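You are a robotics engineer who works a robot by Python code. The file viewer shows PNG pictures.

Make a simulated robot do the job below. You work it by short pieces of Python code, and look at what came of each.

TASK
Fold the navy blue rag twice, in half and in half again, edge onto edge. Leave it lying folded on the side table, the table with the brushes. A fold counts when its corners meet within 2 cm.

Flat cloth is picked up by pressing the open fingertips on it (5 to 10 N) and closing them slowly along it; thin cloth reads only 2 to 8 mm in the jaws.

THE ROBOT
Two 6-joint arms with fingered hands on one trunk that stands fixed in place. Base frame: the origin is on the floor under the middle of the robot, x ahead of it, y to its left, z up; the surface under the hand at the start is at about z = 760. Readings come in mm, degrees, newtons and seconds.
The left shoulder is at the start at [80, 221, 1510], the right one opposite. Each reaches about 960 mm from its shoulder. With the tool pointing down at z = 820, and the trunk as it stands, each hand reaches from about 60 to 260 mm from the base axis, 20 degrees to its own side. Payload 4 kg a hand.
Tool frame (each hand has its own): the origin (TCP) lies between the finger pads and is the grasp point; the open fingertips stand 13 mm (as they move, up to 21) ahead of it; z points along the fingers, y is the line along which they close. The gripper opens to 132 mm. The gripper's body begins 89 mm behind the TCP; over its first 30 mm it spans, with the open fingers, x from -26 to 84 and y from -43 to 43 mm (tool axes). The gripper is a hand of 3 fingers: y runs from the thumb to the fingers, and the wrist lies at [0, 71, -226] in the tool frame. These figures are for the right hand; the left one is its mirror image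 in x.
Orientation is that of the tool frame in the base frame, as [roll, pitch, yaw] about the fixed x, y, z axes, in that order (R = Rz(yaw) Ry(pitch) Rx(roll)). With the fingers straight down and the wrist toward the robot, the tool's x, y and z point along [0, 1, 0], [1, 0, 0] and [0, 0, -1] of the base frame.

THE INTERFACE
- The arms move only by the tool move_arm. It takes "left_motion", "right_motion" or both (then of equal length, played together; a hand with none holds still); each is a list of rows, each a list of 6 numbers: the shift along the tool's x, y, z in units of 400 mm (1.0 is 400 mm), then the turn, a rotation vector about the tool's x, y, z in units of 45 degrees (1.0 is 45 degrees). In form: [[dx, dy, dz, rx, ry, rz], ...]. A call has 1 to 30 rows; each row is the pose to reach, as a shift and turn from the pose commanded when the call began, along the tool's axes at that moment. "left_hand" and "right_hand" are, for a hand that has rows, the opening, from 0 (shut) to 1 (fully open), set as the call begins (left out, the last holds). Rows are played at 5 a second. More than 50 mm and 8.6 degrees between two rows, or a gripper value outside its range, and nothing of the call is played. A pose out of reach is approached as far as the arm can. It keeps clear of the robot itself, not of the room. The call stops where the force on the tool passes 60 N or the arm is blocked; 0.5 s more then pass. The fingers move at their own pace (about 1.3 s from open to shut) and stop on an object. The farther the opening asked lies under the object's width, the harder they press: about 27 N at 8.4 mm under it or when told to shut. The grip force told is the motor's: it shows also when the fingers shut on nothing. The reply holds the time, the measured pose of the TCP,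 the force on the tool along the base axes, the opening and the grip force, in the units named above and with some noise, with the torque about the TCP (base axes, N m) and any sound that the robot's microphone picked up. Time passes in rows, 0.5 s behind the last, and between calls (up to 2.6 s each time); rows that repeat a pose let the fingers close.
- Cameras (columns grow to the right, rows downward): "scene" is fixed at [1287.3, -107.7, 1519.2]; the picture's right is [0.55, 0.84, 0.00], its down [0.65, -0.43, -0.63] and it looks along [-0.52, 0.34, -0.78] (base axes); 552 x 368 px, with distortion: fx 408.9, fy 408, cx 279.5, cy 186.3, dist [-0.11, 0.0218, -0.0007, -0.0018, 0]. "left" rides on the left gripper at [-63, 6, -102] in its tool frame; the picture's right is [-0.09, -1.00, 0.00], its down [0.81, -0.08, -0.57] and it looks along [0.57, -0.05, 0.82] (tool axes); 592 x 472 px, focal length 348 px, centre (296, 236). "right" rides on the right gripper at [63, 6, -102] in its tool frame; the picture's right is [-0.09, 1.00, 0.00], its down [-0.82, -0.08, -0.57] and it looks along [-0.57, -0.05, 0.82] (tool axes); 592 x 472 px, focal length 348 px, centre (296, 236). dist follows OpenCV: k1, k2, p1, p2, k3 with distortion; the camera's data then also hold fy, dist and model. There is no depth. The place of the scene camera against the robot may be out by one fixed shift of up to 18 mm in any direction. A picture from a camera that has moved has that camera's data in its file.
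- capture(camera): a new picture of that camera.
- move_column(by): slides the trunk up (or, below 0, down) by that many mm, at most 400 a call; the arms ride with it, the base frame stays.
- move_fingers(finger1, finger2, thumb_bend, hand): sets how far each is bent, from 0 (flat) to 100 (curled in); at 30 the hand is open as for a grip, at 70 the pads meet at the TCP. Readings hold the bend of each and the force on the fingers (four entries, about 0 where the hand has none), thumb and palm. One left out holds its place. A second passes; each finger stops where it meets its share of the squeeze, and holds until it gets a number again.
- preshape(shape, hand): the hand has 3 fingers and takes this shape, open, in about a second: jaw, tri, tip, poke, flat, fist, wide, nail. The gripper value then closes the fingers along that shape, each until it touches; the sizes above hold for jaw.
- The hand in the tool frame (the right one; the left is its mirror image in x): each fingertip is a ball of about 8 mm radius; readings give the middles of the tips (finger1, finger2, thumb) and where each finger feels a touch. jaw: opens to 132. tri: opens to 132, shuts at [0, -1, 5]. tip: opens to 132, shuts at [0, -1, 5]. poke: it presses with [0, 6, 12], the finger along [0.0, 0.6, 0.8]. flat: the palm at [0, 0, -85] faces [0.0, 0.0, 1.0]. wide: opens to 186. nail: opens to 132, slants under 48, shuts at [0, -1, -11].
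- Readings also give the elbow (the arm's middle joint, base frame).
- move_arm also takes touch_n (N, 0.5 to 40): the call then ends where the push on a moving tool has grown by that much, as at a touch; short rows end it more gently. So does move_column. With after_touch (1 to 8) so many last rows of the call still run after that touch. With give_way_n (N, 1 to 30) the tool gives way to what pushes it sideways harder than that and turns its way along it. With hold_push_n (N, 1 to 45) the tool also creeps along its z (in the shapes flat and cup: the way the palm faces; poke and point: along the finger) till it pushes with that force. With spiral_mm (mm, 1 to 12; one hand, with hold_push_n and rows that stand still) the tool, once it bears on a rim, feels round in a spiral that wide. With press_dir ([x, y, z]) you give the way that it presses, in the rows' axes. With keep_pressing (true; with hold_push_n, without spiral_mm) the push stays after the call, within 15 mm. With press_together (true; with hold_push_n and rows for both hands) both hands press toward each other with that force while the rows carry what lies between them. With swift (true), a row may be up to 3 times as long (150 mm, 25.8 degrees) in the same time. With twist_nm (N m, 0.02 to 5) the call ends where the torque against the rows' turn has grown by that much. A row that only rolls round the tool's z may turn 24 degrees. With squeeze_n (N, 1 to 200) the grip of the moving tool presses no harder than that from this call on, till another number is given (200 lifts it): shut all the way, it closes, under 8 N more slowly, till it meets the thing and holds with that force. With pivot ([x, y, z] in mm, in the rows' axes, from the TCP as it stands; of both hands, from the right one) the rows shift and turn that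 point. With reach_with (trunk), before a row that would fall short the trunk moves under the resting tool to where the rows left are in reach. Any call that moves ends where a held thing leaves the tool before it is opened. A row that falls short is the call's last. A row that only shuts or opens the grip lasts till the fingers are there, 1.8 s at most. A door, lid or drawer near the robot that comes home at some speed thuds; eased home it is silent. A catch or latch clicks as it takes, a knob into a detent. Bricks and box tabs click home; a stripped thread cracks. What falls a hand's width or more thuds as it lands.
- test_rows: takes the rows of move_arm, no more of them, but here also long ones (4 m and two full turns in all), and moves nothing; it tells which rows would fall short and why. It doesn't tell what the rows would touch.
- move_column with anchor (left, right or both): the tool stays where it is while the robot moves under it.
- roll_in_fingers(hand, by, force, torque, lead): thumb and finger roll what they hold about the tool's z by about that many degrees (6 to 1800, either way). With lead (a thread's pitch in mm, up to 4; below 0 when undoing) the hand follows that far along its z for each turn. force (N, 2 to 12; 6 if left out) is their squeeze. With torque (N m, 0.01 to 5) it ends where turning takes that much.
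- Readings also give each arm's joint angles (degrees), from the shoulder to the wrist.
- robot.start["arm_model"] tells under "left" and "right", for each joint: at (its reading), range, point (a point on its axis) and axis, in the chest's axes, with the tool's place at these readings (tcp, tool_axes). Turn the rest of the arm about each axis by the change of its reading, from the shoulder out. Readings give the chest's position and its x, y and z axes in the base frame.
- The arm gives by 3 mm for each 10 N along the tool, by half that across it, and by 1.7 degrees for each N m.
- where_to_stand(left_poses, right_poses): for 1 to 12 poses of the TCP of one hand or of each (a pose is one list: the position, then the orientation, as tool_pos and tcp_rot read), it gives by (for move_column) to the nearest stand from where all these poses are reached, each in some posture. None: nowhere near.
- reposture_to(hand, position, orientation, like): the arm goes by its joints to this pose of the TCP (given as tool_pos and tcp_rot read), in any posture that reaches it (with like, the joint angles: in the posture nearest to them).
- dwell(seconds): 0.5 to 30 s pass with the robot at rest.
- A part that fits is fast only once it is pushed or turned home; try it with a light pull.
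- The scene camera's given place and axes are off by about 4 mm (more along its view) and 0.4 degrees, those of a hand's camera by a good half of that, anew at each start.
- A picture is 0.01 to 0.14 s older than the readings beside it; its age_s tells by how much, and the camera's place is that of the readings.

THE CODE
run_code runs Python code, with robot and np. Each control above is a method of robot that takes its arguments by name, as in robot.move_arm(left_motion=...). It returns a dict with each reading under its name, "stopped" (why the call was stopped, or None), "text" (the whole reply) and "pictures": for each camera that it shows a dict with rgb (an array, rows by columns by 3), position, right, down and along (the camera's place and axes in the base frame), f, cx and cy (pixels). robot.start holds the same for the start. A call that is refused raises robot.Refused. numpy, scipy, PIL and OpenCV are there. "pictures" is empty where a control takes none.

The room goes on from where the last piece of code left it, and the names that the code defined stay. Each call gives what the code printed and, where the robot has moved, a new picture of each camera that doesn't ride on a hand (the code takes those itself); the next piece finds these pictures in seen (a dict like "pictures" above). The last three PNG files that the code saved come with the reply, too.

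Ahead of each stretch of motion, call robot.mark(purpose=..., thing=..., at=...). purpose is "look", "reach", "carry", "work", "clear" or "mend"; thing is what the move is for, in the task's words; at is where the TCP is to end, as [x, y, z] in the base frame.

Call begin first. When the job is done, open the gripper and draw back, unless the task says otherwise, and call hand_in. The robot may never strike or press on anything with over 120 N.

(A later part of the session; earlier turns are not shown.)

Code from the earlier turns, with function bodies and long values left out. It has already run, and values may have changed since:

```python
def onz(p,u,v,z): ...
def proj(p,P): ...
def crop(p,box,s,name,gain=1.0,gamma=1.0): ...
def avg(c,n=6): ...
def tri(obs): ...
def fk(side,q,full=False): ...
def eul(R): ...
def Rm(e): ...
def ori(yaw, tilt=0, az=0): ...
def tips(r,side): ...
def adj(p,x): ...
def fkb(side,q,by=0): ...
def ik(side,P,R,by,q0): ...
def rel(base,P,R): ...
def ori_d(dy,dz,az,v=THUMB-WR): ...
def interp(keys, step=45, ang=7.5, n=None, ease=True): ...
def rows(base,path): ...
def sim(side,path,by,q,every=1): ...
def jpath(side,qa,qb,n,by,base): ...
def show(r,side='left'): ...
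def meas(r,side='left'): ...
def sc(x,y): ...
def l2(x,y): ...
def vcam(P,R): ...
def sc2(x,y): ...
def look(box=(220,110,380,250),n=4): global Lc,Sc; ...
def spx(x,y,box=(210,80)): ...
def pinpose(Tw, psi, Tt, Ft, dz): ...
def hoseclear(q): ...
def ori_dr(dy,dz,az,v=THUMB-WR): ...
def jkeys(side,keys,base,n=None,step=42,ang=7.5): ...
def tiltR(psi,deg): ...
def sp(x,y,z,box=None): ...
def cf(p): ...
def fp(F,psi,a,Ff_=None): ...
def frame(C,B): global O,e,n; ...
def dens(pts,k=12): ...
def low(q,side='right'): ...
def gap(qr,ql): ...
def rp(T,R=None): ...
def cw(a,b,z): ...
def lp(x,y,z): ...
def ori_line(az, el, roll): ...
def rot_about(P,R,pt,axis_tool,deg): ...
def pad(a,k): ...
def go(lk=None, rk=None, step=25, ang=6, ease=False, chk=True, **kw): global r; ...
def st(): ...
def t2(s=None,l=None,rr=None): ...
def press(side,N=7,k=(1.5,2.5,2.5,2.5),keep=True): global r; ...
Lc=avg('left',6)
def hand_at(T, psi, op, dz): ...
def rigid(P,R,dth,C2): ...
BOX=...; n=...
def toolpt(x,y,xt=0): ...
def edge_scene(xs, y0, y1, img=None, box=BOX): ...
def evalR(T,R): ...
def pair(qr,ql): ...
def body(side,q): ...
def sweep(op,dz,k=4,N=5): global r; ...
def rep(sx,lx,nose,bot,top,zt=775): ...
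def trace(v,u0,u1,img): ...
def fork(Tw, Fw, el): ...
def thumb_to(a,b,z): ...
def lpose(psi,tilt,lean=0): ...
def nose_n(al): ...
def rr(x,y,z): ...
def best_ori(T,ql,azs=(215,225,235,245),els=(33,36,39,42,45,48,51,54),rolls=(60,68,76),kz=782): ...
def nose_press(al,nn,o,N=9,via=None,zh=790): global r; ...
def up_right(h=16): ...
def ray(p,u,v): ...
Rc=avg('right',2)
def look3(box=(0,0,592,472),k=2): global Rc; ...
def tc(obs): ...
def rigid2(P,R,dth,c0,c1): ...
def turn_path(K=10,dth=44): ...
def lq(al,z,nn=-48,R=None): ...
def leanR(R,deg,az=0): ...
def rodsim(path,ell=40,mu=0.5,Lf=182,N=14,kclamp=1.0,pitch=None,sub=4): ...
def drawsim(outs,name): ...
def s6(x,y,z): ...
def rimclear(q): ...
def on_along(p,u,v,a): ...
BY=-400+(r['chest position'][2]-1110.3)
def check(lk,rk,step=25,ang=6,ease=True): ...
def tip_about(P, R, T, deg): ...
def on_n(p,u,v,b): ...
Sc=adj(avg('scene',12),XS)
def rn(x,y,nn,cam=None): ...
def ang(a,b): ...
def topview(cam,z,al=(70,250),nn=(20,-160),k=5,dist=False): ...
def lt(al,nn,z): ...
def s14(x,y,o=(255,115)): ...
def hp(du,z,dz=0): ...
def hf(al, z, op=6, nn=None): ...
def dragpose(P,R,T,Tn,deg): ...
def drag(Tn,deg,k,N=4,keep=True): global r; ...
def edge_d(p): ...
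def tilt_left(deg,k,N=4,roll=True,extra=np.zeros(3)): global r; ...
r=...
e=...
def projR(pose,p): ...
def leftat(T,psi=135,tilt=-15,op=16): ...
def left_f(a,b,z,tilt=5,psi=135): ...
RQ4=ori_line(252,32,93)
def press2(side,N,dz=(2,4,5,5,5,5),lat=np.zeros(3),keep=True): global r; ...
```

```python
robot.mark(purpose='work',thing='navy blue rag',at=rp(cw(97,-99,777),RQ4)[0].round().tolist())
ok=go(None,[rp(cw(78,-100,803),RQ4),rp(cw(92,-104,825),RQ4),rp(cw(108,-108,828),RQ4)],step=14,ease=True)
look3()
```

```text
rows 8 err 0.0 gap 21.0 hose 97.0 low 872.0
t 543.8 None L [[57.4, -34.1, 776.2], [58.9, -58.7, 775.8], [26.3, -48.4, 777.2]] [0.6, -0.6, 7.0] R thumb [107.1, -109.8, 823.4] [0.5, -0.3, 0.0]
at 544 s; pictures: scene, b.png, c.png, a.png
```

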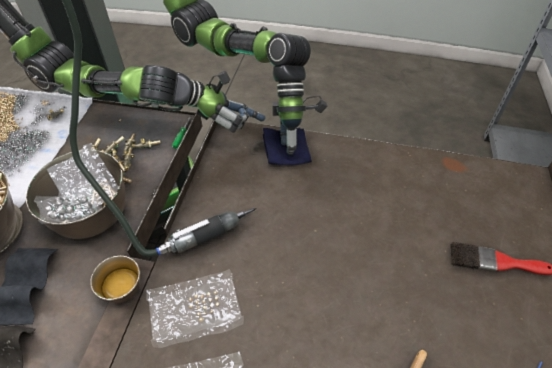

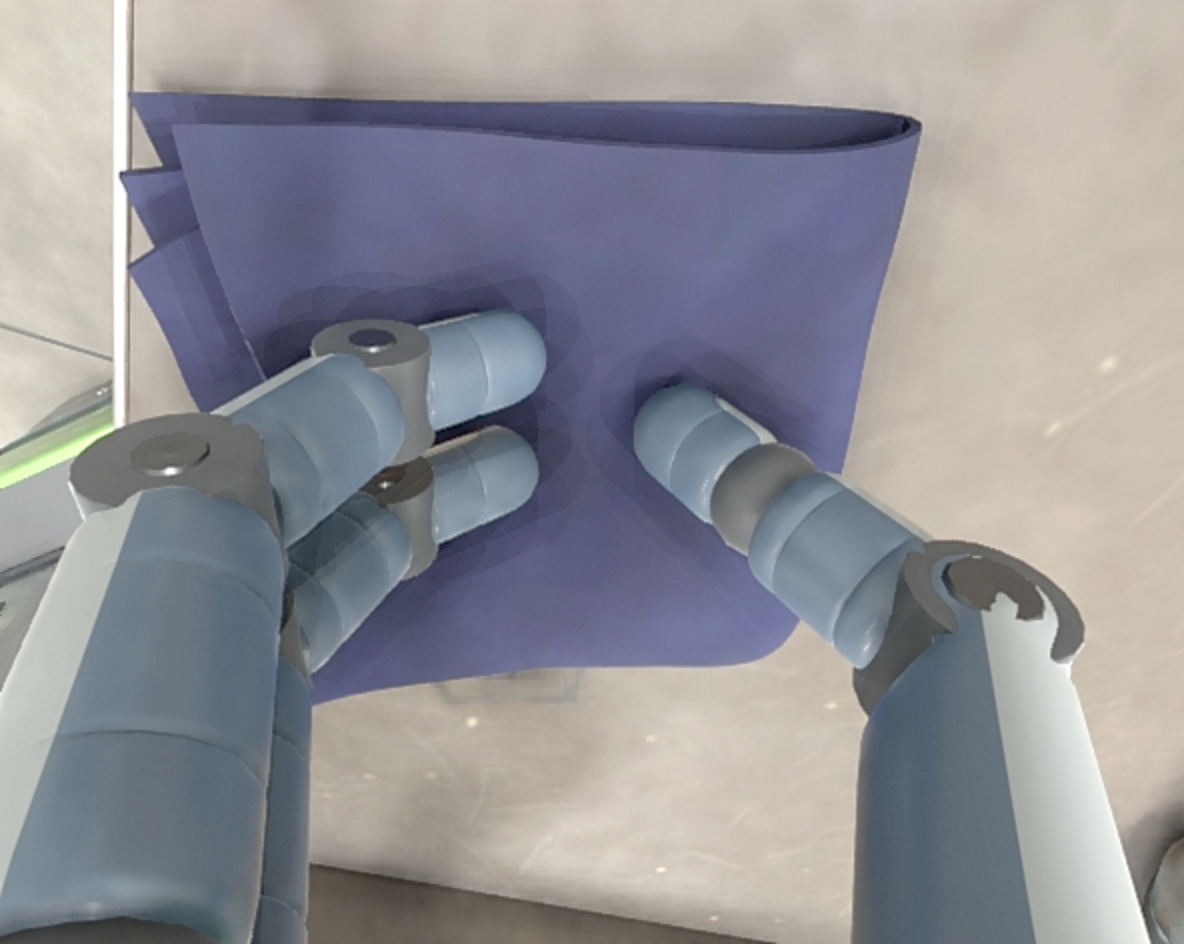

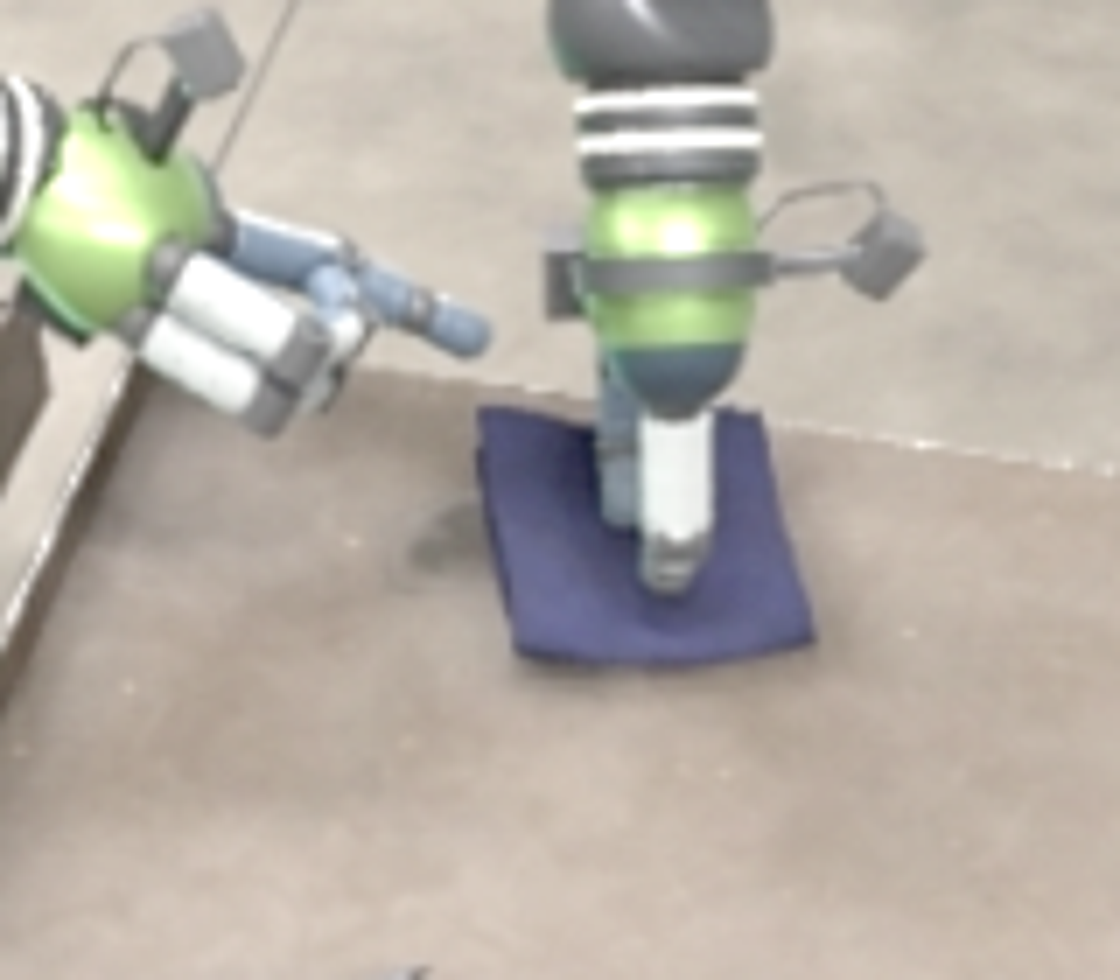

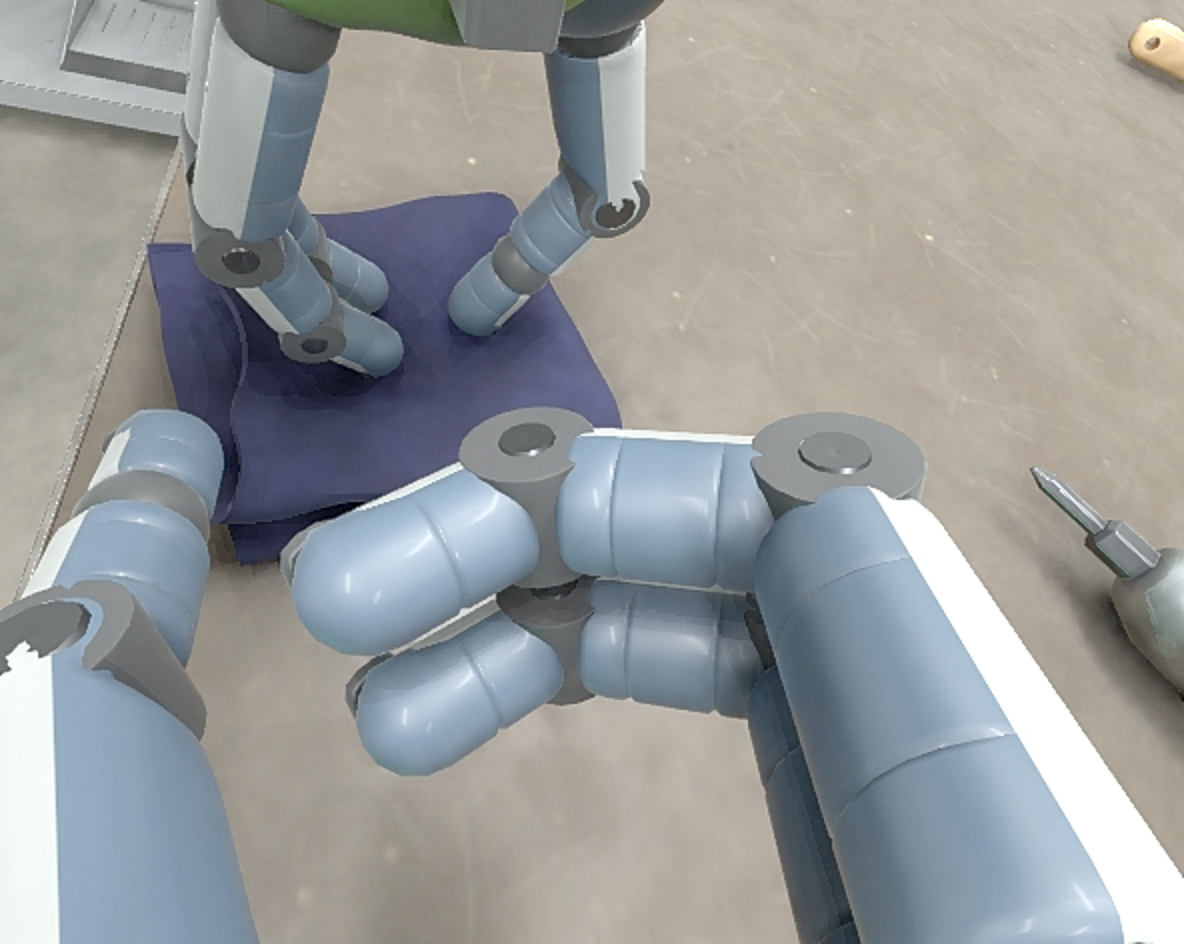

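```python
crop(Rc,(60,100,200,290),5,'a.png',1.8,0.5)
crop(Lc,(50,20,200,230),4,'b.png',1.6,0.5)
print('Rc',cf(Rc['position']),'Lc',cf(Lc['position']))
print('NR',t2(s=(479,409),rr=(226,520)),'NL',rr(240,562,761),t2(s=(477,456),rr=(236,555)))
print('D',t2(l=(129,266),rr=(147,245)),'A',t2(l=(120,174),rr=(147,245)),'B',lp(130,93,761),'A',lp(120,174,764))
for z in (770,780,790): print(z,'Cmid',rr(246,355,z),rr(232,420,z),rr(222,297,z),'C',lp(172,125,z),cf(sp(762,412,z)))
```

```text
Rc [  91.6 -183.7  949.2] Lc [ 45.2  16.7 883.4]
NR ([107.5, -105.0, 786.7], 0.1) NL [ 108.7 -105.1  761. ] ([108.6, -105.1, 762.7], 1.5)
D ([112.4, -18.6, 784.5], 2.4) A ([114.3, -8.3, 774.9], 1.7) B [1.154e+02 1.000e-01 7.610e+02] A [119.3 -11.2 764. ]
770 Cmid [ 96.5 -46.7 770. ] [103.4 -67.6 770. ] [ 99.5 -24.6 770. ] C [105.6  -2.7 770. ] [110.3   3.1 770. ]
780 Cmid [ 96.3 -54.3 780. ] [102.7 -74.  780. ] [ 99.1 -33.5 780. ] C [100.2  -1.  780. ] [9.98e+01 7.00e-01 7.80e+02]
790 Cmid [ 96. -62. 790.] [102.1 -80.5 790. ] [ 98.7 -42.4 790. ] C [9.49e+01 7.00e-01 7.90e+02] [ 89.2  -1.6 790. ]
at 544 s; pictures: a.png, b.png
```

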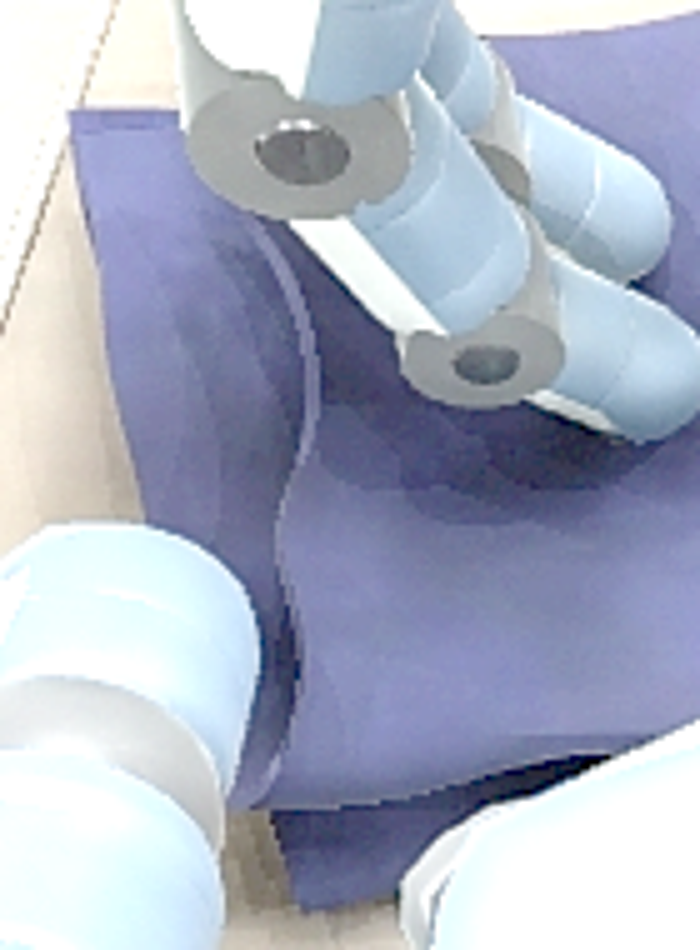

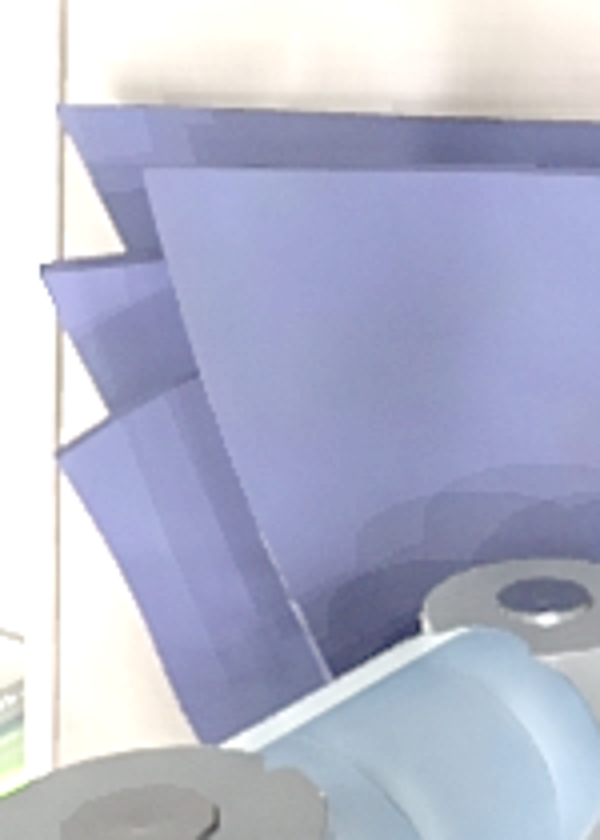

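```python
def pj(cam,p):
    d=np.array(p)-np.array(cam['position']); a=d@np.array(cam['along'])
    return ((np.array([cam['cx']+cam['f']*(d@np.array(cam['right']))/a,cam['cy']+cam['f']*(d@np.array(cam['down']))/a])+.5)*2).round()
print('B',pj(Rc,onz(Lc,*l2(130,93),761)))
for z in (763,768,773): print('A',z,pj(Rc,onz(Lc,*l2(120,174),z)))
for z in (768,773,778,783,788): print('D',z,lp(129,266,z),pj(Rc,onz(Lc,*l2(129,266),z)))
for z in (770,780,790): print('C',z,pj(Rc,onz(Lc,*l2(172,125),z)))
crop(Rc,(64,110,124,160),16,'a.png',2.2,0.5)
# cross-check of the cameras on the fingertips
for side,cam in (('left',Rc),('right',Lc)): print(side,[pj(cam,t).tolist() for t in tips(r,side)])
```

```text
B [158. 261.]
A 763 [145. 286.]
A 768 [151. 271.]
A 773 [158. 255.]
D 768 [120.4 -24.8 768. ] [143. 310.]
D 773 [117.2 -23.  773. ] [150. 292.]
D 778 [113.9 -21.2 778. ] [158. 274.]
D 783 [110.6 -19.4 783. ] [166. 255.]
D 788 [107.4 -17.6 788. ] [174. 236.]
C 770 [189. 244.]
C 780 [200. 213.]
C 790 [212. 180.]
left [[375.0, 292.0], [390.0, 358.0], [486.0, 314.0]]
right [[316.0, 1326.0], [377.0, 1169.0], [207.0, 862.0]]
at 544 s; pictures: a.png
```

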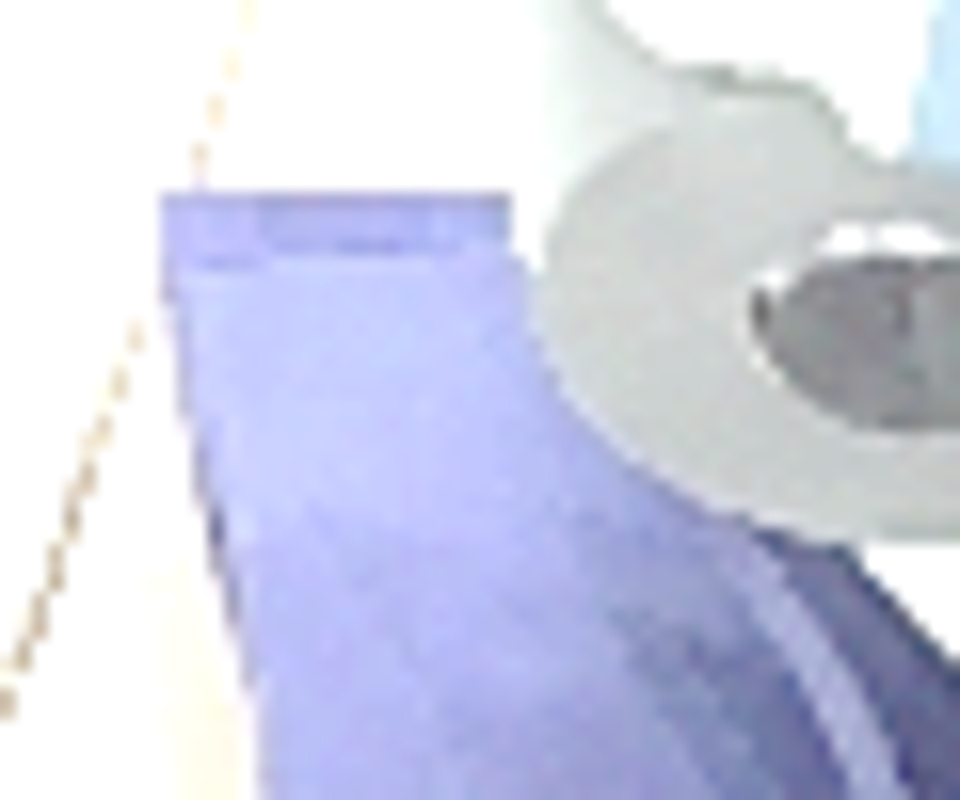

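```python
PL,RL=meas(r,'left')
tg=(PL+np.array([0,0,40.]),RL)
robot.mark(purpose='clear',thing='navy blue rag',at=tg[0].round().tolist())
go([tg],None,step=7,ease=True)
look3()
```

```text
rows 8 err 0.0 gap 39.0 hose 113.0 low 869.0
t 545.7 None L [[61.2, -35.5, 812.2], [61.1, -58.9, 812.5], [27.1, -48.7, 814.4]] [-0.6, 0.1, -0.2] R thumb [106.8, -109.6, 823.1] [0.4, 0.1, 0.0]
at 546 s; pictures: scene, b.png, c.png, a.png
```

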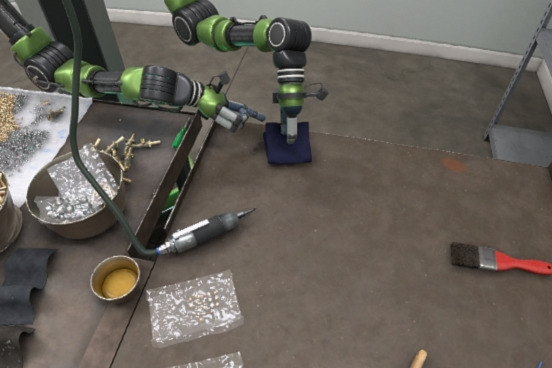

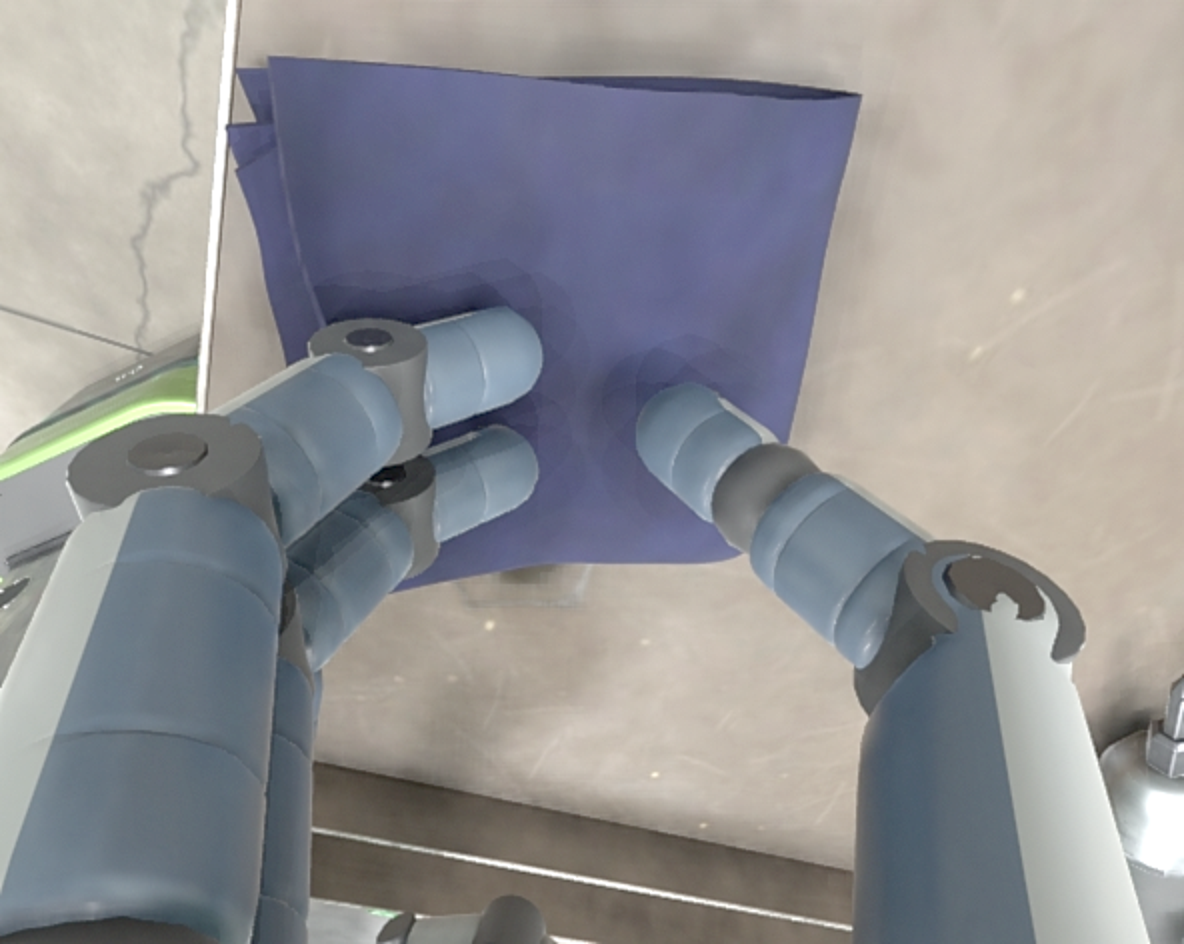

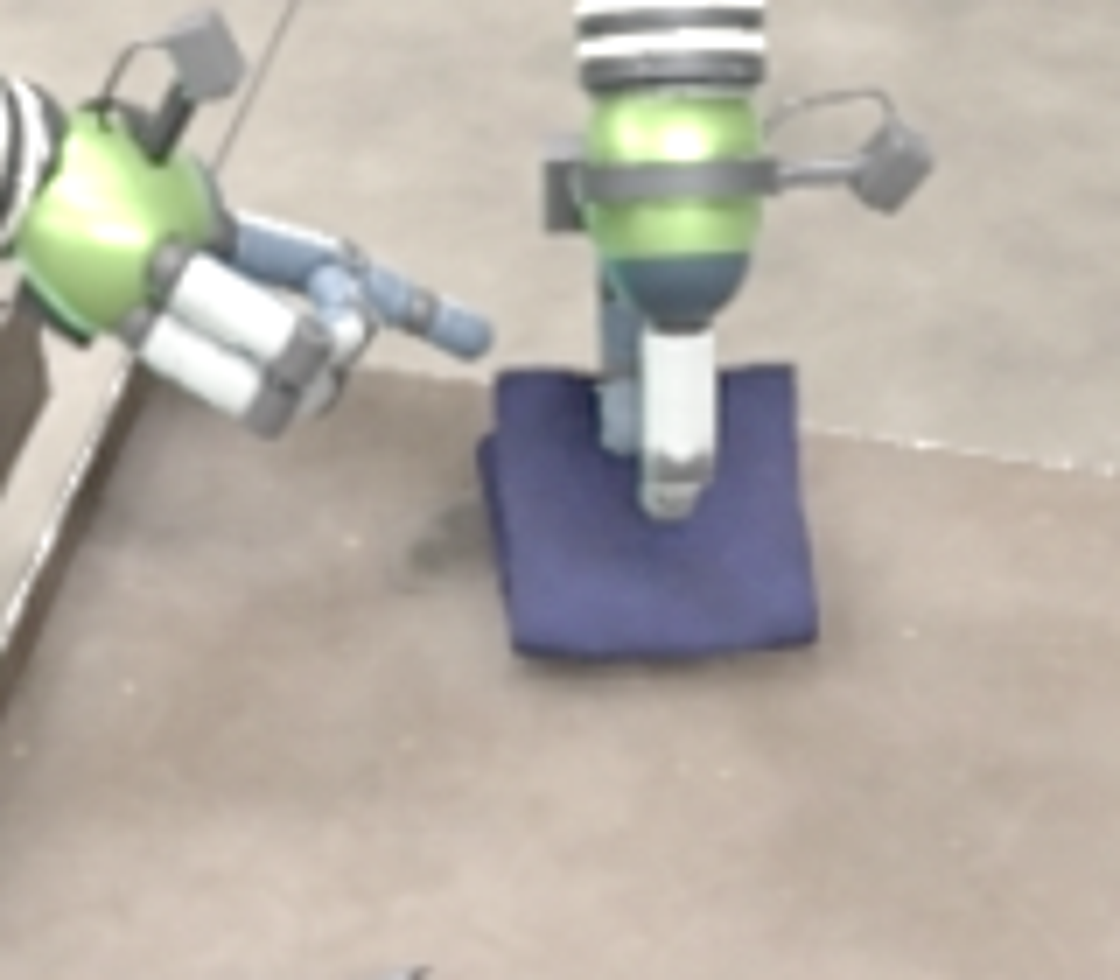

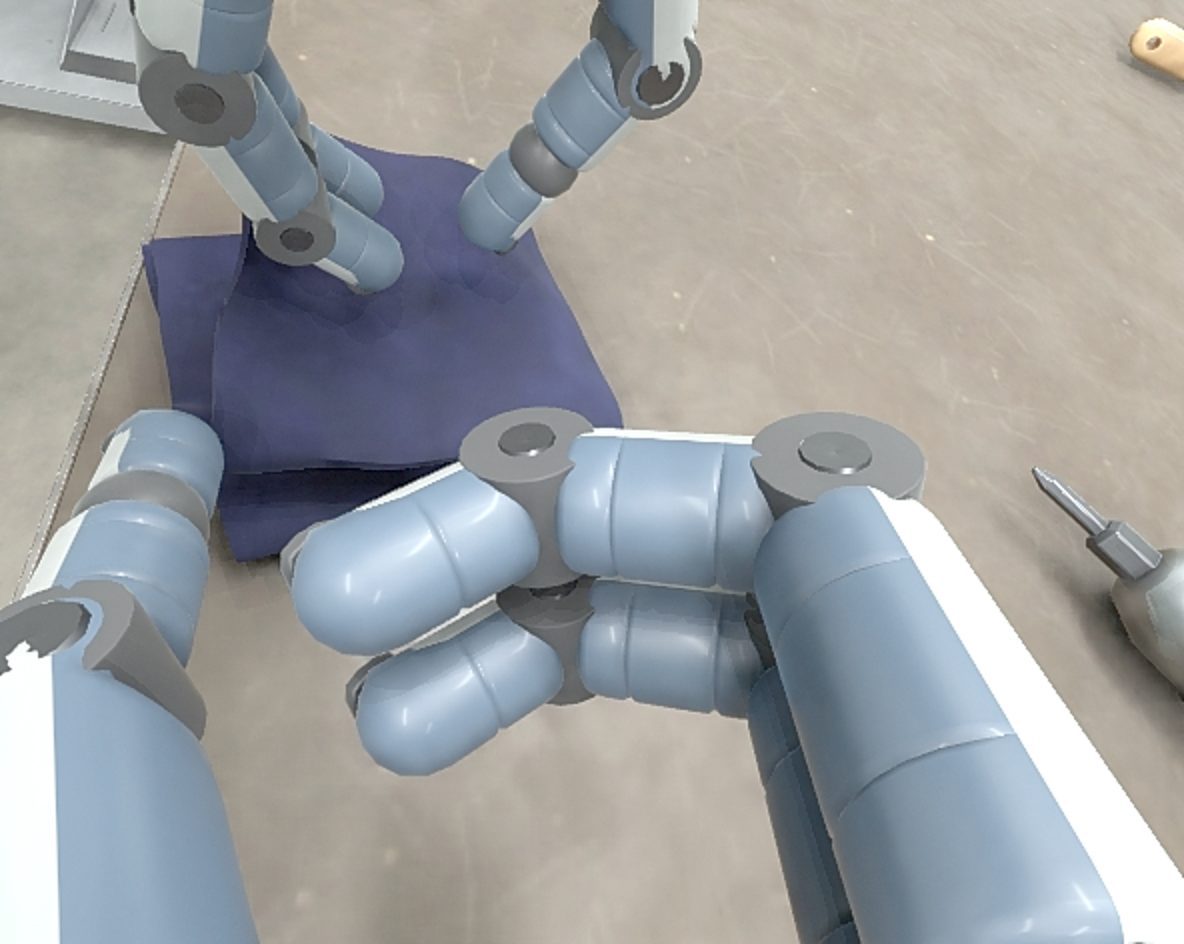

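```python
crop(Rc,(60,60,320,290),4,'a.png',1.8,0.5)
crop(Lc,(100,15,220,200),5,'b.png',1.6,0.5)
print('C',t2(l=(268,57),s=(793,366)),'NR',t2(s=(497,372),rr=(226,470)))
for z in (761,770,780,790,800): print(z,'B',lp(236,69,z),'A',lp(227,125,z),'D',lp(236,170,z),pj(Rc,onz(Lc,*l2(236,170),z))-[10,5],'C',lp(268,57,z),cf(sp(793,366,z)))
print('nose',t2(l=(861,96),s=(817,640)))
```

```text
C ([87.3, 7.8, 813.8], 0.6) NR ([104.6, -99.8, 805.2], 2.1)
761 B [1.153e+02 2.000e-01 7.610e+02] A [119.7 -10.  761. ] D [120.2 -18.7 761. ] [137. 305.] C [108.5   2.5 761. ] [144.4  21.6 761. ]
770 B [111.3   1.1 770. ] A [115.6  -8.5 770. ] D [116.  -16.7 770. ] [144. 278.] C [104.9   3.3 770. ] [134.6  19.3 770. ]
780 B [107.    2.2 780. ] A [110.9  -6.8 780. ] D [111.3 -14.5 780. ] [152. 245.] C [101.    4.2 780. ] [123.7  16.8 780. ]
790 B [102.6   3.2 790. ] A [106.3  -5.1 790. ] D [106.6 -12.2 790. ] [161. 211.] C [ 97.    5.1 790. ] [112.9  14.3 790. ]
800 B [ 98.2   4.3 800. ] A [101.6  -3.4 800. ] D [101.9 -10.  800. ] [170. 174.] C [ 93.1   6.  800. ] [101.9  11.8 800. ]
nose ([-7.3, 1.6, 768.9], 1.2)
at 546 s; pictures: a.png, b.png
```

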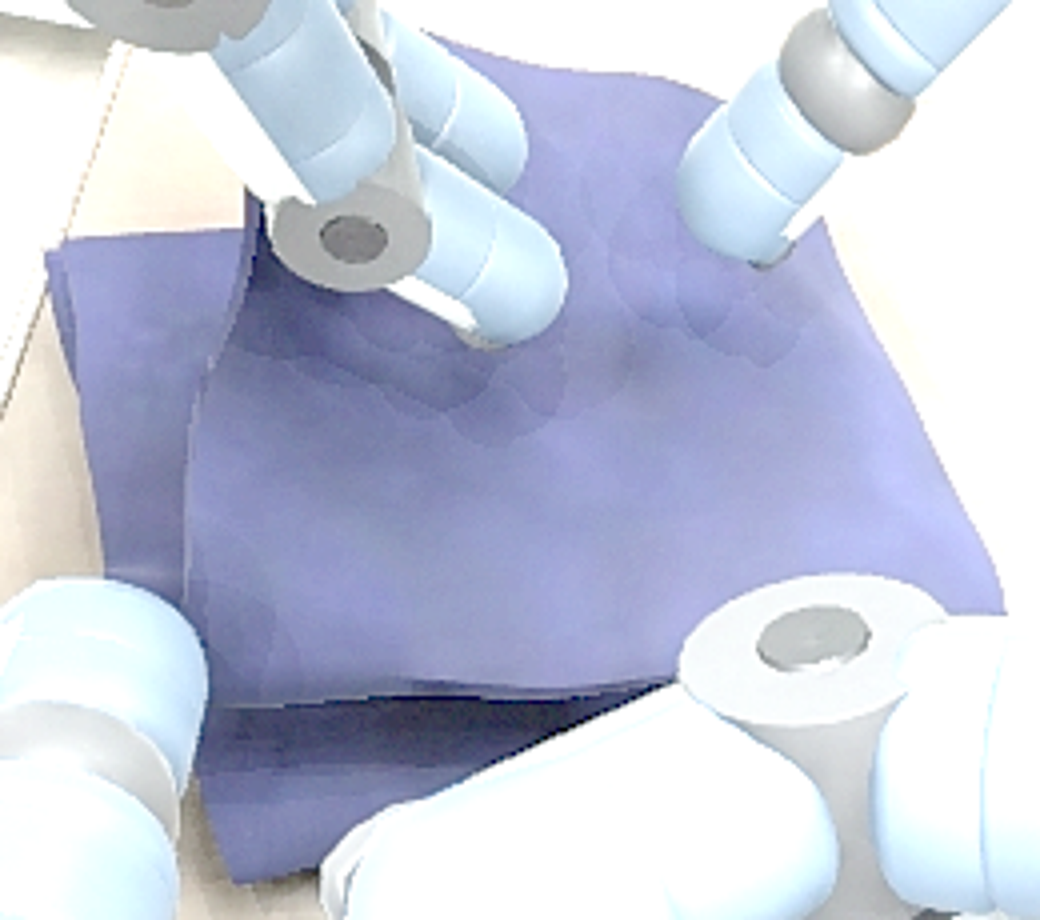

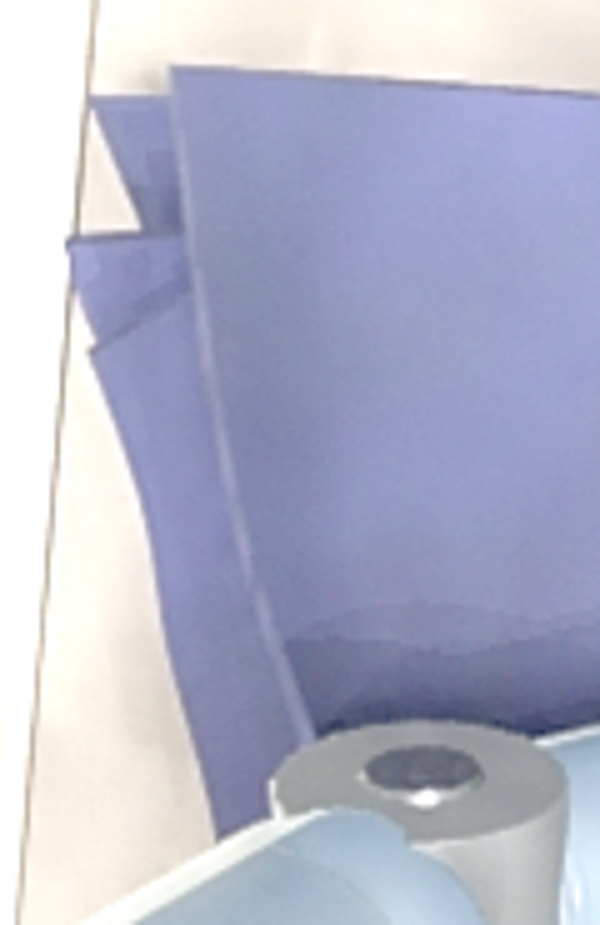

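```python
def pjs(p):
    d=np.array(p)-np.array(Sc['position']); x=(d@np.array(Sc['right']))/(d@np.array(Sc['along'])); y=(d@np.array(Sc['down']))/(d@np.array(Sc['along']))
    k1,k2,p1,p2,k3=Sc['dist']; r2=x*x+y*y; f=1+k1*r2+k2*r2*r2
    xd=x*f+2*p1*x*y+p2*(r2+2*x*x); yd=y*f+p1*(r2+2*y*y)+2*p2*x*y
    u=Sc['cx']+Sc['f']*xd; v=Sc['cy']+Sc.get('fy',Sc['f'])*yd
    return np.array([(u+.5-BOX[0])*7,(v+.5-BOX[1])*7]).round()
print(pjs(sp(793,366,800)))
for p in [(243,255),(222,305),(214,360),(213,410)]:
    print(p,[(rr(p[0]+10,p[1]+5,z).tolist(),pjs(onz(Rc,*l2(p[0]+10,p[1]+5),z)).tolist()) for z in (800,810,820)])
ql=np.array(r['left_joint angles']); qr=np.array(r['right_joint angles'])
AXd=np.degrees(np.arctan2(e[1],e[0]))
def gripose(a,b,z,dip,psi=None):
    # contact point at (a,b,z), tool z pointing 'dip' degrees below level toward -e
    R=tiltR(AXd if psi is None else psi,-(90-dip)); return (cw(a,b,z)-R@np.array([0,-1,5.]),R)
for dip in (55,45,35,25,15):
    out=[]
    for th in (25,60,90,115,135):
        ps=gripose(90*np.cos(np.radians(th)),-50,768+90*np.sin(np.radians(th)),dip); q,er=ik('left',*ps,BY,ql); out.append((th,round(er,1),q.round().astype(int).tolist()))
    print(dip,out)
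```

```text
[793. 366.]
(243, 255) [([89.1, -40.0, 800.0], [660.0, 401.0]), ([89.2, -49.7, 810.0], [634.0, 383.0]), ([89.4, -59.3, 820.0], [608.0, 364.0])]
(222, 305) [([96.3, -55.5, 800.0], [616.0, 391.0]), ([96.0, -64.1, 810.0], [593.0, 374.0]), ([95.6, -72.7, 820.0], [569.0, 356.0])]
(214, 360) [([100.5, -71.5, 800.0], [571.0, 387.0]), ([99.8, -79.0, 810.0], [551.0, 370.0]), ([99.2, -86.5, 820.0], [530.0, 352.0])]
(213, 410) [([102.7, -85.1, 800.0], [534.0, 386.0]), ([101.9, -91.7, 810.0], [516.0, 369.0]), ([101.1, -98.3, 820.0], [497.0, 351.0])]
55 [(25, np.float64(0.0), [26, 14, 0, 94, 60, -60, 121]), (60, np.float64(0.0), [22, 19, 0, 94, 56, -60, 127]), (90, np.float64(0.0), [19, 24, 0, 88, 54, -57, 129]), (115, np.float64(0.0), [16, 28, 0, 80, 54, -53, 127]), (135, np.float64(0.0), [14, 30, 0, 73, 56, -49, 124])]
45 [(25, np.float64(0.0), [28, 11, 0, 92, 75, -56, 109]), (60, np.float64(0.0), [24, 15, 0, 93, 70, -55, 116]), (90, np.float64(0.0), [20, 20, 0, 88, 68, -51, 118]), (115, np.float64(0.0), [18, 24, 0, 80, 69, -47, 115]), (135, np.float64(0.0), [16, 27, 0, 73, 72, -44, 109])]
35 [(25, np.float64(0.0), [30, 9, 0, 88, 91, -55, 95]), (60, np.float64(0.0), [26, 13, 0, 90, 87, -52, 102]), (90, np.float64(0.0), [22, 17, 0, 85, 85, -48, 102]), (115, np.float64(0.0), [19, 21, 0, 78, 88, -44, 98]), (135, np.float64(0.0), [17, 25, 0, 70, 93, -42, 91])]
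25 [(25, np.float64(0.0), [31, 8, 0, 82, 108, -58, 80]), (60, np.float64(0.0), [27, 11, 0, 84, 104, -52, 86]), (90, np.float64(0.0), [23, 16, 0, 80, 105, -48, 85]), (115, np.float64(0.0), [19, 20, 0, 72, 108, -46, 79]), (135, np.float64(0.0), [18, 24, 0, 64, 113, -46, 72])]
15 [(25, np.float64(0.0), [31, 9, 0, 73, 123, -64, 67]), (60, np.float64(0.0), [27, 12, 0, 77, 121, -58, 71]), (90, np.float64(0.0), [23, 16, 0, 73, 122, -54, 69]), (115, np.float64(0.0), [20, 21, 0, 64, 126, -53, 62]), (135, np.float64(0.0), [18, 26, 0, 54, 131, -55, 56])]
at 546 s; pictures: none, as the robot has not moved
```

```python
pre=gripose(100,-42,858,62)
robot.mark(purpose='reach',thing='navy blue rag',at=pre[0].round().tolist())
PL,RL=meas(r,'left')
ok=go([(PL+np.array([0,0,28.])-4*e,RL),gripose(70,-44,862,75),pre],None,step=20,ease=True)
if ok:
    r=robot.preshape(shape='tri',hand='left'); show(r)
look3()
```

```text
rows 9 err 0.0 gap 45.0 hose 113.0 low 869.0
t 548.1 None L [[113.6, -30.6, 850.3], [112.5, -54.0, 851.1], [83.7, -42.0, 868.1]] [-0.6, -0.1, 0.0] R thumb [106.8, -109.6, 823.1] [0.3, -1.3, 0.5]
t 549.0 stopped None
  tool_pos [653.3, 354.6, 863.1]
  tcp_rot [-152.4, 0.1, -115.7]
  contact_force [0.2, 0.5, 0.4]
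  grip_width 131.8
  finger_force 0.0
  finger forces [0.0, 0.0, 0.1, 0.0, 0.1, 0.0]
  fingertips [[-12.0, 72.1, 5.6], [12.0, 71.9, 5.6], [0.2, -74.1, 5.3]]
  joint angles [26.0, 17.5, 0.0, 101.5, 49.9, -71.4, 133.4]
  elbow [215.4, 286.2, 898.9]
  tips [[603.3, 392.1, 824.8], [593.0, 370.4, 824.8], [714.6, 324.8, 892.7]] chest [2.5, 2.6, 1245.1]
at 549 s; pictures: scene, b.png, c.png, a.png
```

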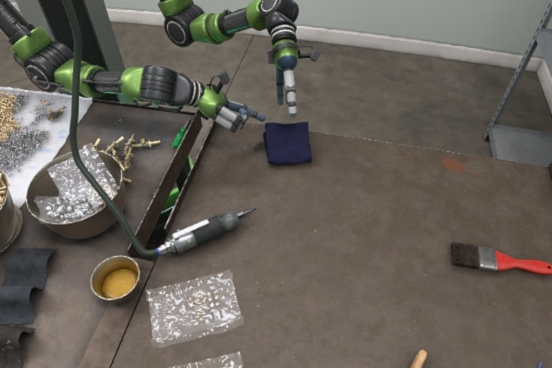

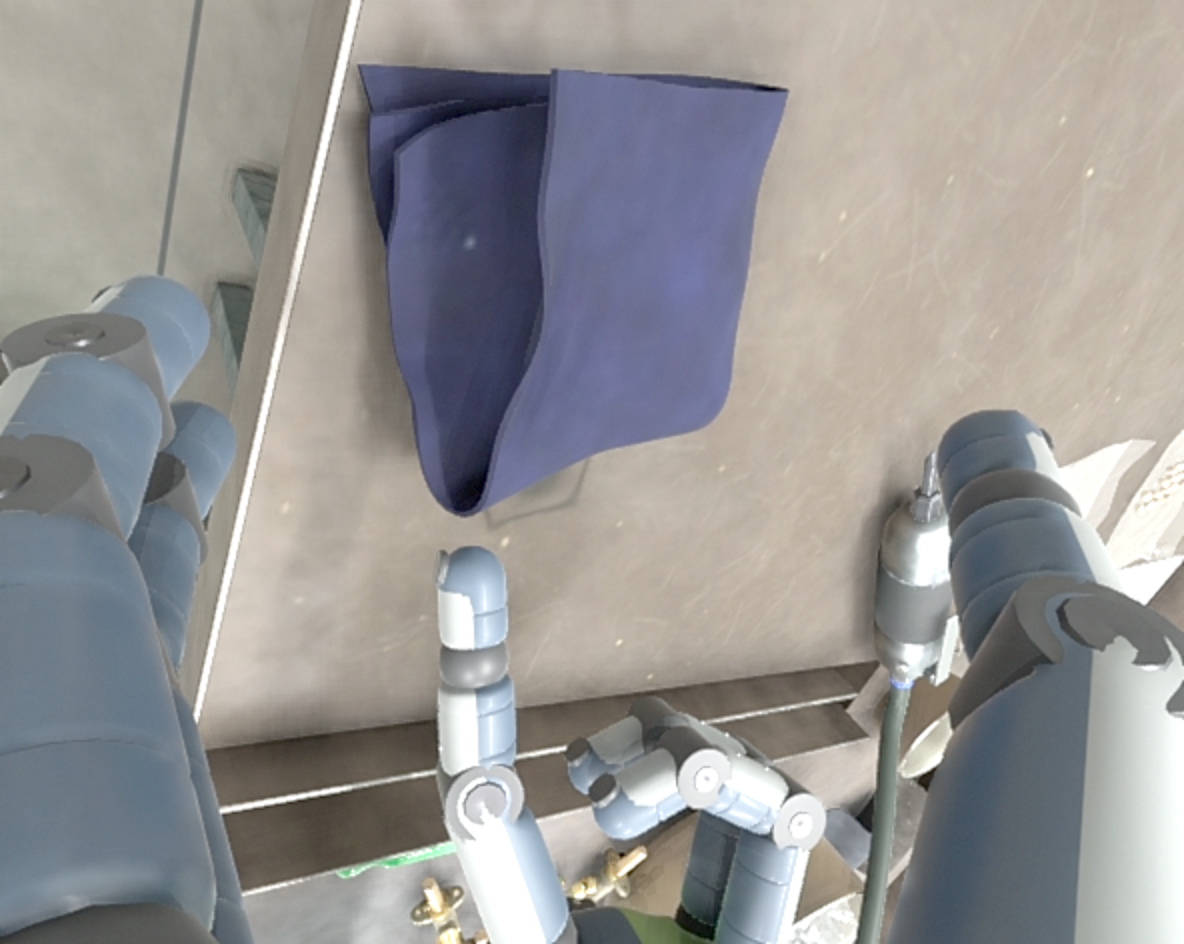

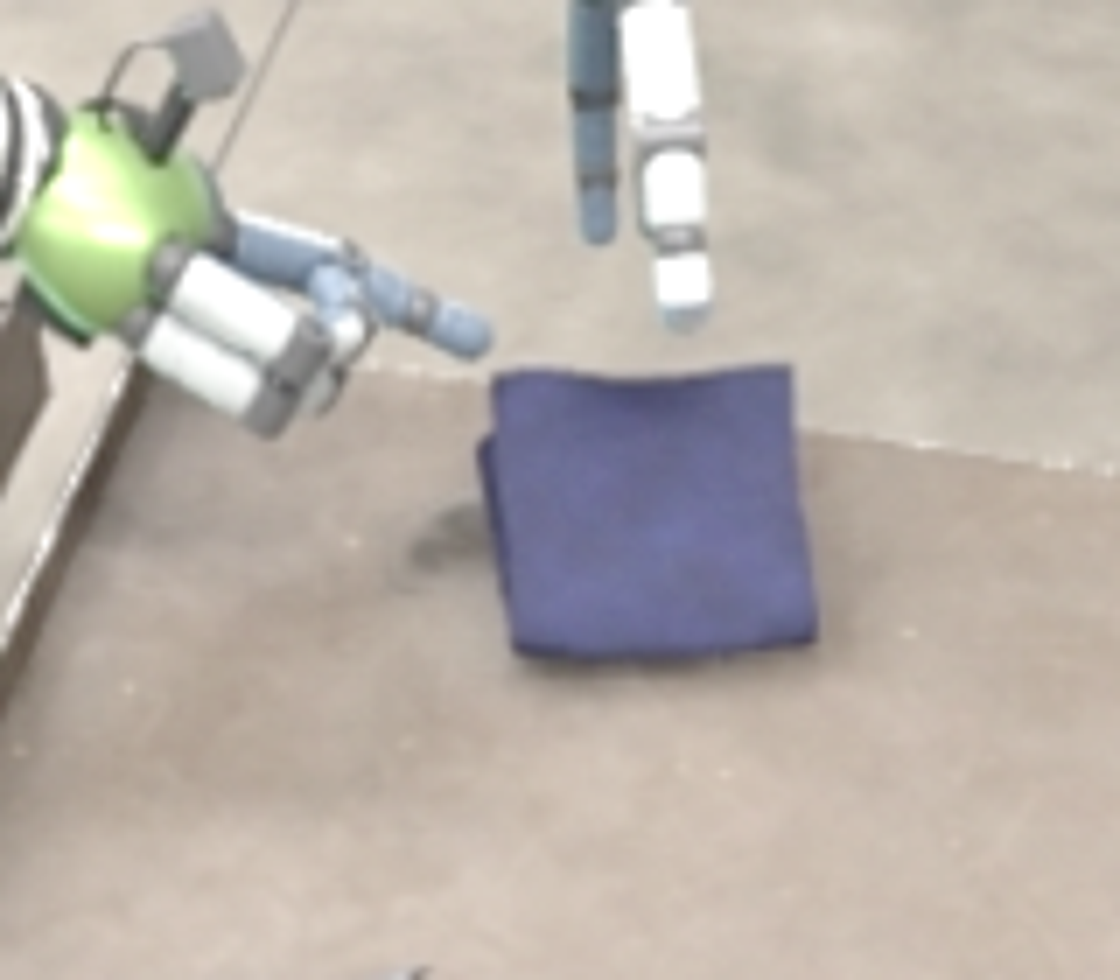

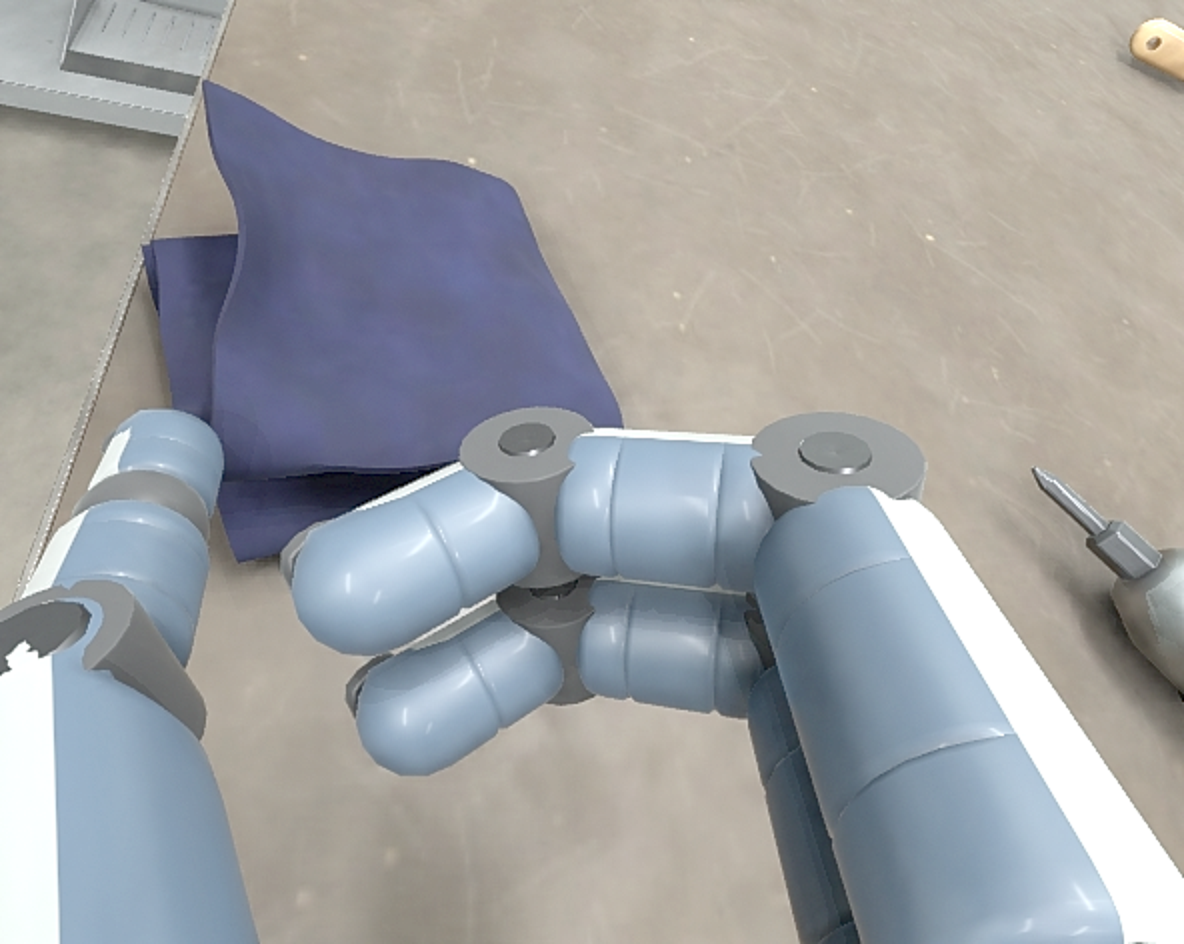

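```python
Lc_free,Rc_free,Sc_free=Lc,Rc,Sc
print('Lc',cf(Lc['position']))
print('C',t2(l=(555,70),rr=(204,81)),t2(l=(555,70),rr=(214,86)),t2(l=(555,70),s=(790,366)))
print('B',lp(359,66,761),lp(359,66,765),'A',t2(l=(370,116),rr=(153,251)),'D',t2(l=(395,153),rr=(162,245)),'nose',t2(l=(788,90),rr=(522,190)))
def match(lpts,rcurve,off=(10,5)):
    rc=np.array(rcurve,float)+off; s=np.r_[0,np.cumsum(np.linalg.norm(np.diff(rc,axis=0),axis=1))]; ss=np.linspace(0,s[-1],300); rc=np.c_[np.interp(ss,s,rc[:,0]),np.interp(ss,s,rc[:,1])]
    for p in lpts:
        best=None
        for z in np.arange(760,840,0.5):
            w=onz(Lc,*l2(*p),z); d=np.linalg.norm(rc-pj(Rc,w),axis=1).min()
            if best is None or d<best[0]: best=(d,cf(w))
        print(p,best[1],round(best[0],1))
print('C end'); match([(553,72),(545,150),(540,215),(544,290),(535,350),(510,410),(494,460),(485,500)],[(204,81),(208,125),(220,165),(238,205),(242,245),(235,280),(220,315),(213,360),(213,410),(218,450)])
print('C free'); match([(580,71),(620,73),(660,78),(700,83),(740,86),(770,89)],[(204,81),(250,103),(300,133),(350,151),(400,158),(450,160),(490,172),(515,187)])
crop(Lc,(160,20,410,270),4,'b.png',1.7,0.5)
```

```text
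Lc [154.   19.5 949.7]
C ([90.9, 6.3, 816.4], 0.0) ([89.4, 6.3, 814.7], 0.6) ([88.8, 6.7, 812.4], 0.9)
B [ 1.145e+02 -5.000e-01  7.610e+02] [115.3  -0.  765. ] A ([115.0, -8.6, 773.7], 0.6) D ([111.8, -14.6, 781.7], 0.8) nose ([-1.1, 0.8, 779.2], 1.5)
C end
(553, 72) [ 89.2   5.5 812. ] 0.4
(545, 150) [ 90.3  -8.1 812.5] 0.7
(540, 215) [ 89.1 -21.7 809. ] 0.3
(544, 290) [ 88.2 -37.8 811. ] 0.2
(535, 350) [ 90.2 -51.9 812. ] 0.8
(510, 410) [ 96.1 -67.2 812. ] 0.5
(494, 460) [100.  -81.4 811.5] 1.0
(485, 500) [102.2 -94.  811. ] 0.7
C free
(580, 71) [ 83.5   5.9 812. ] 0.2
(620, 73) [ 68.5   4.9 801.5] 0.5
(660, 78) [ 54.    3.6 795. ] 0.4
(700, 83) [ 40.8   2.8 792.5] 0.6
(740, 86) [ 27.4   2.4 791. ] 0.9
(770, 89) [ 16.3   1.8 789.5] 0.6
at 549 s; pictures: b.png
```

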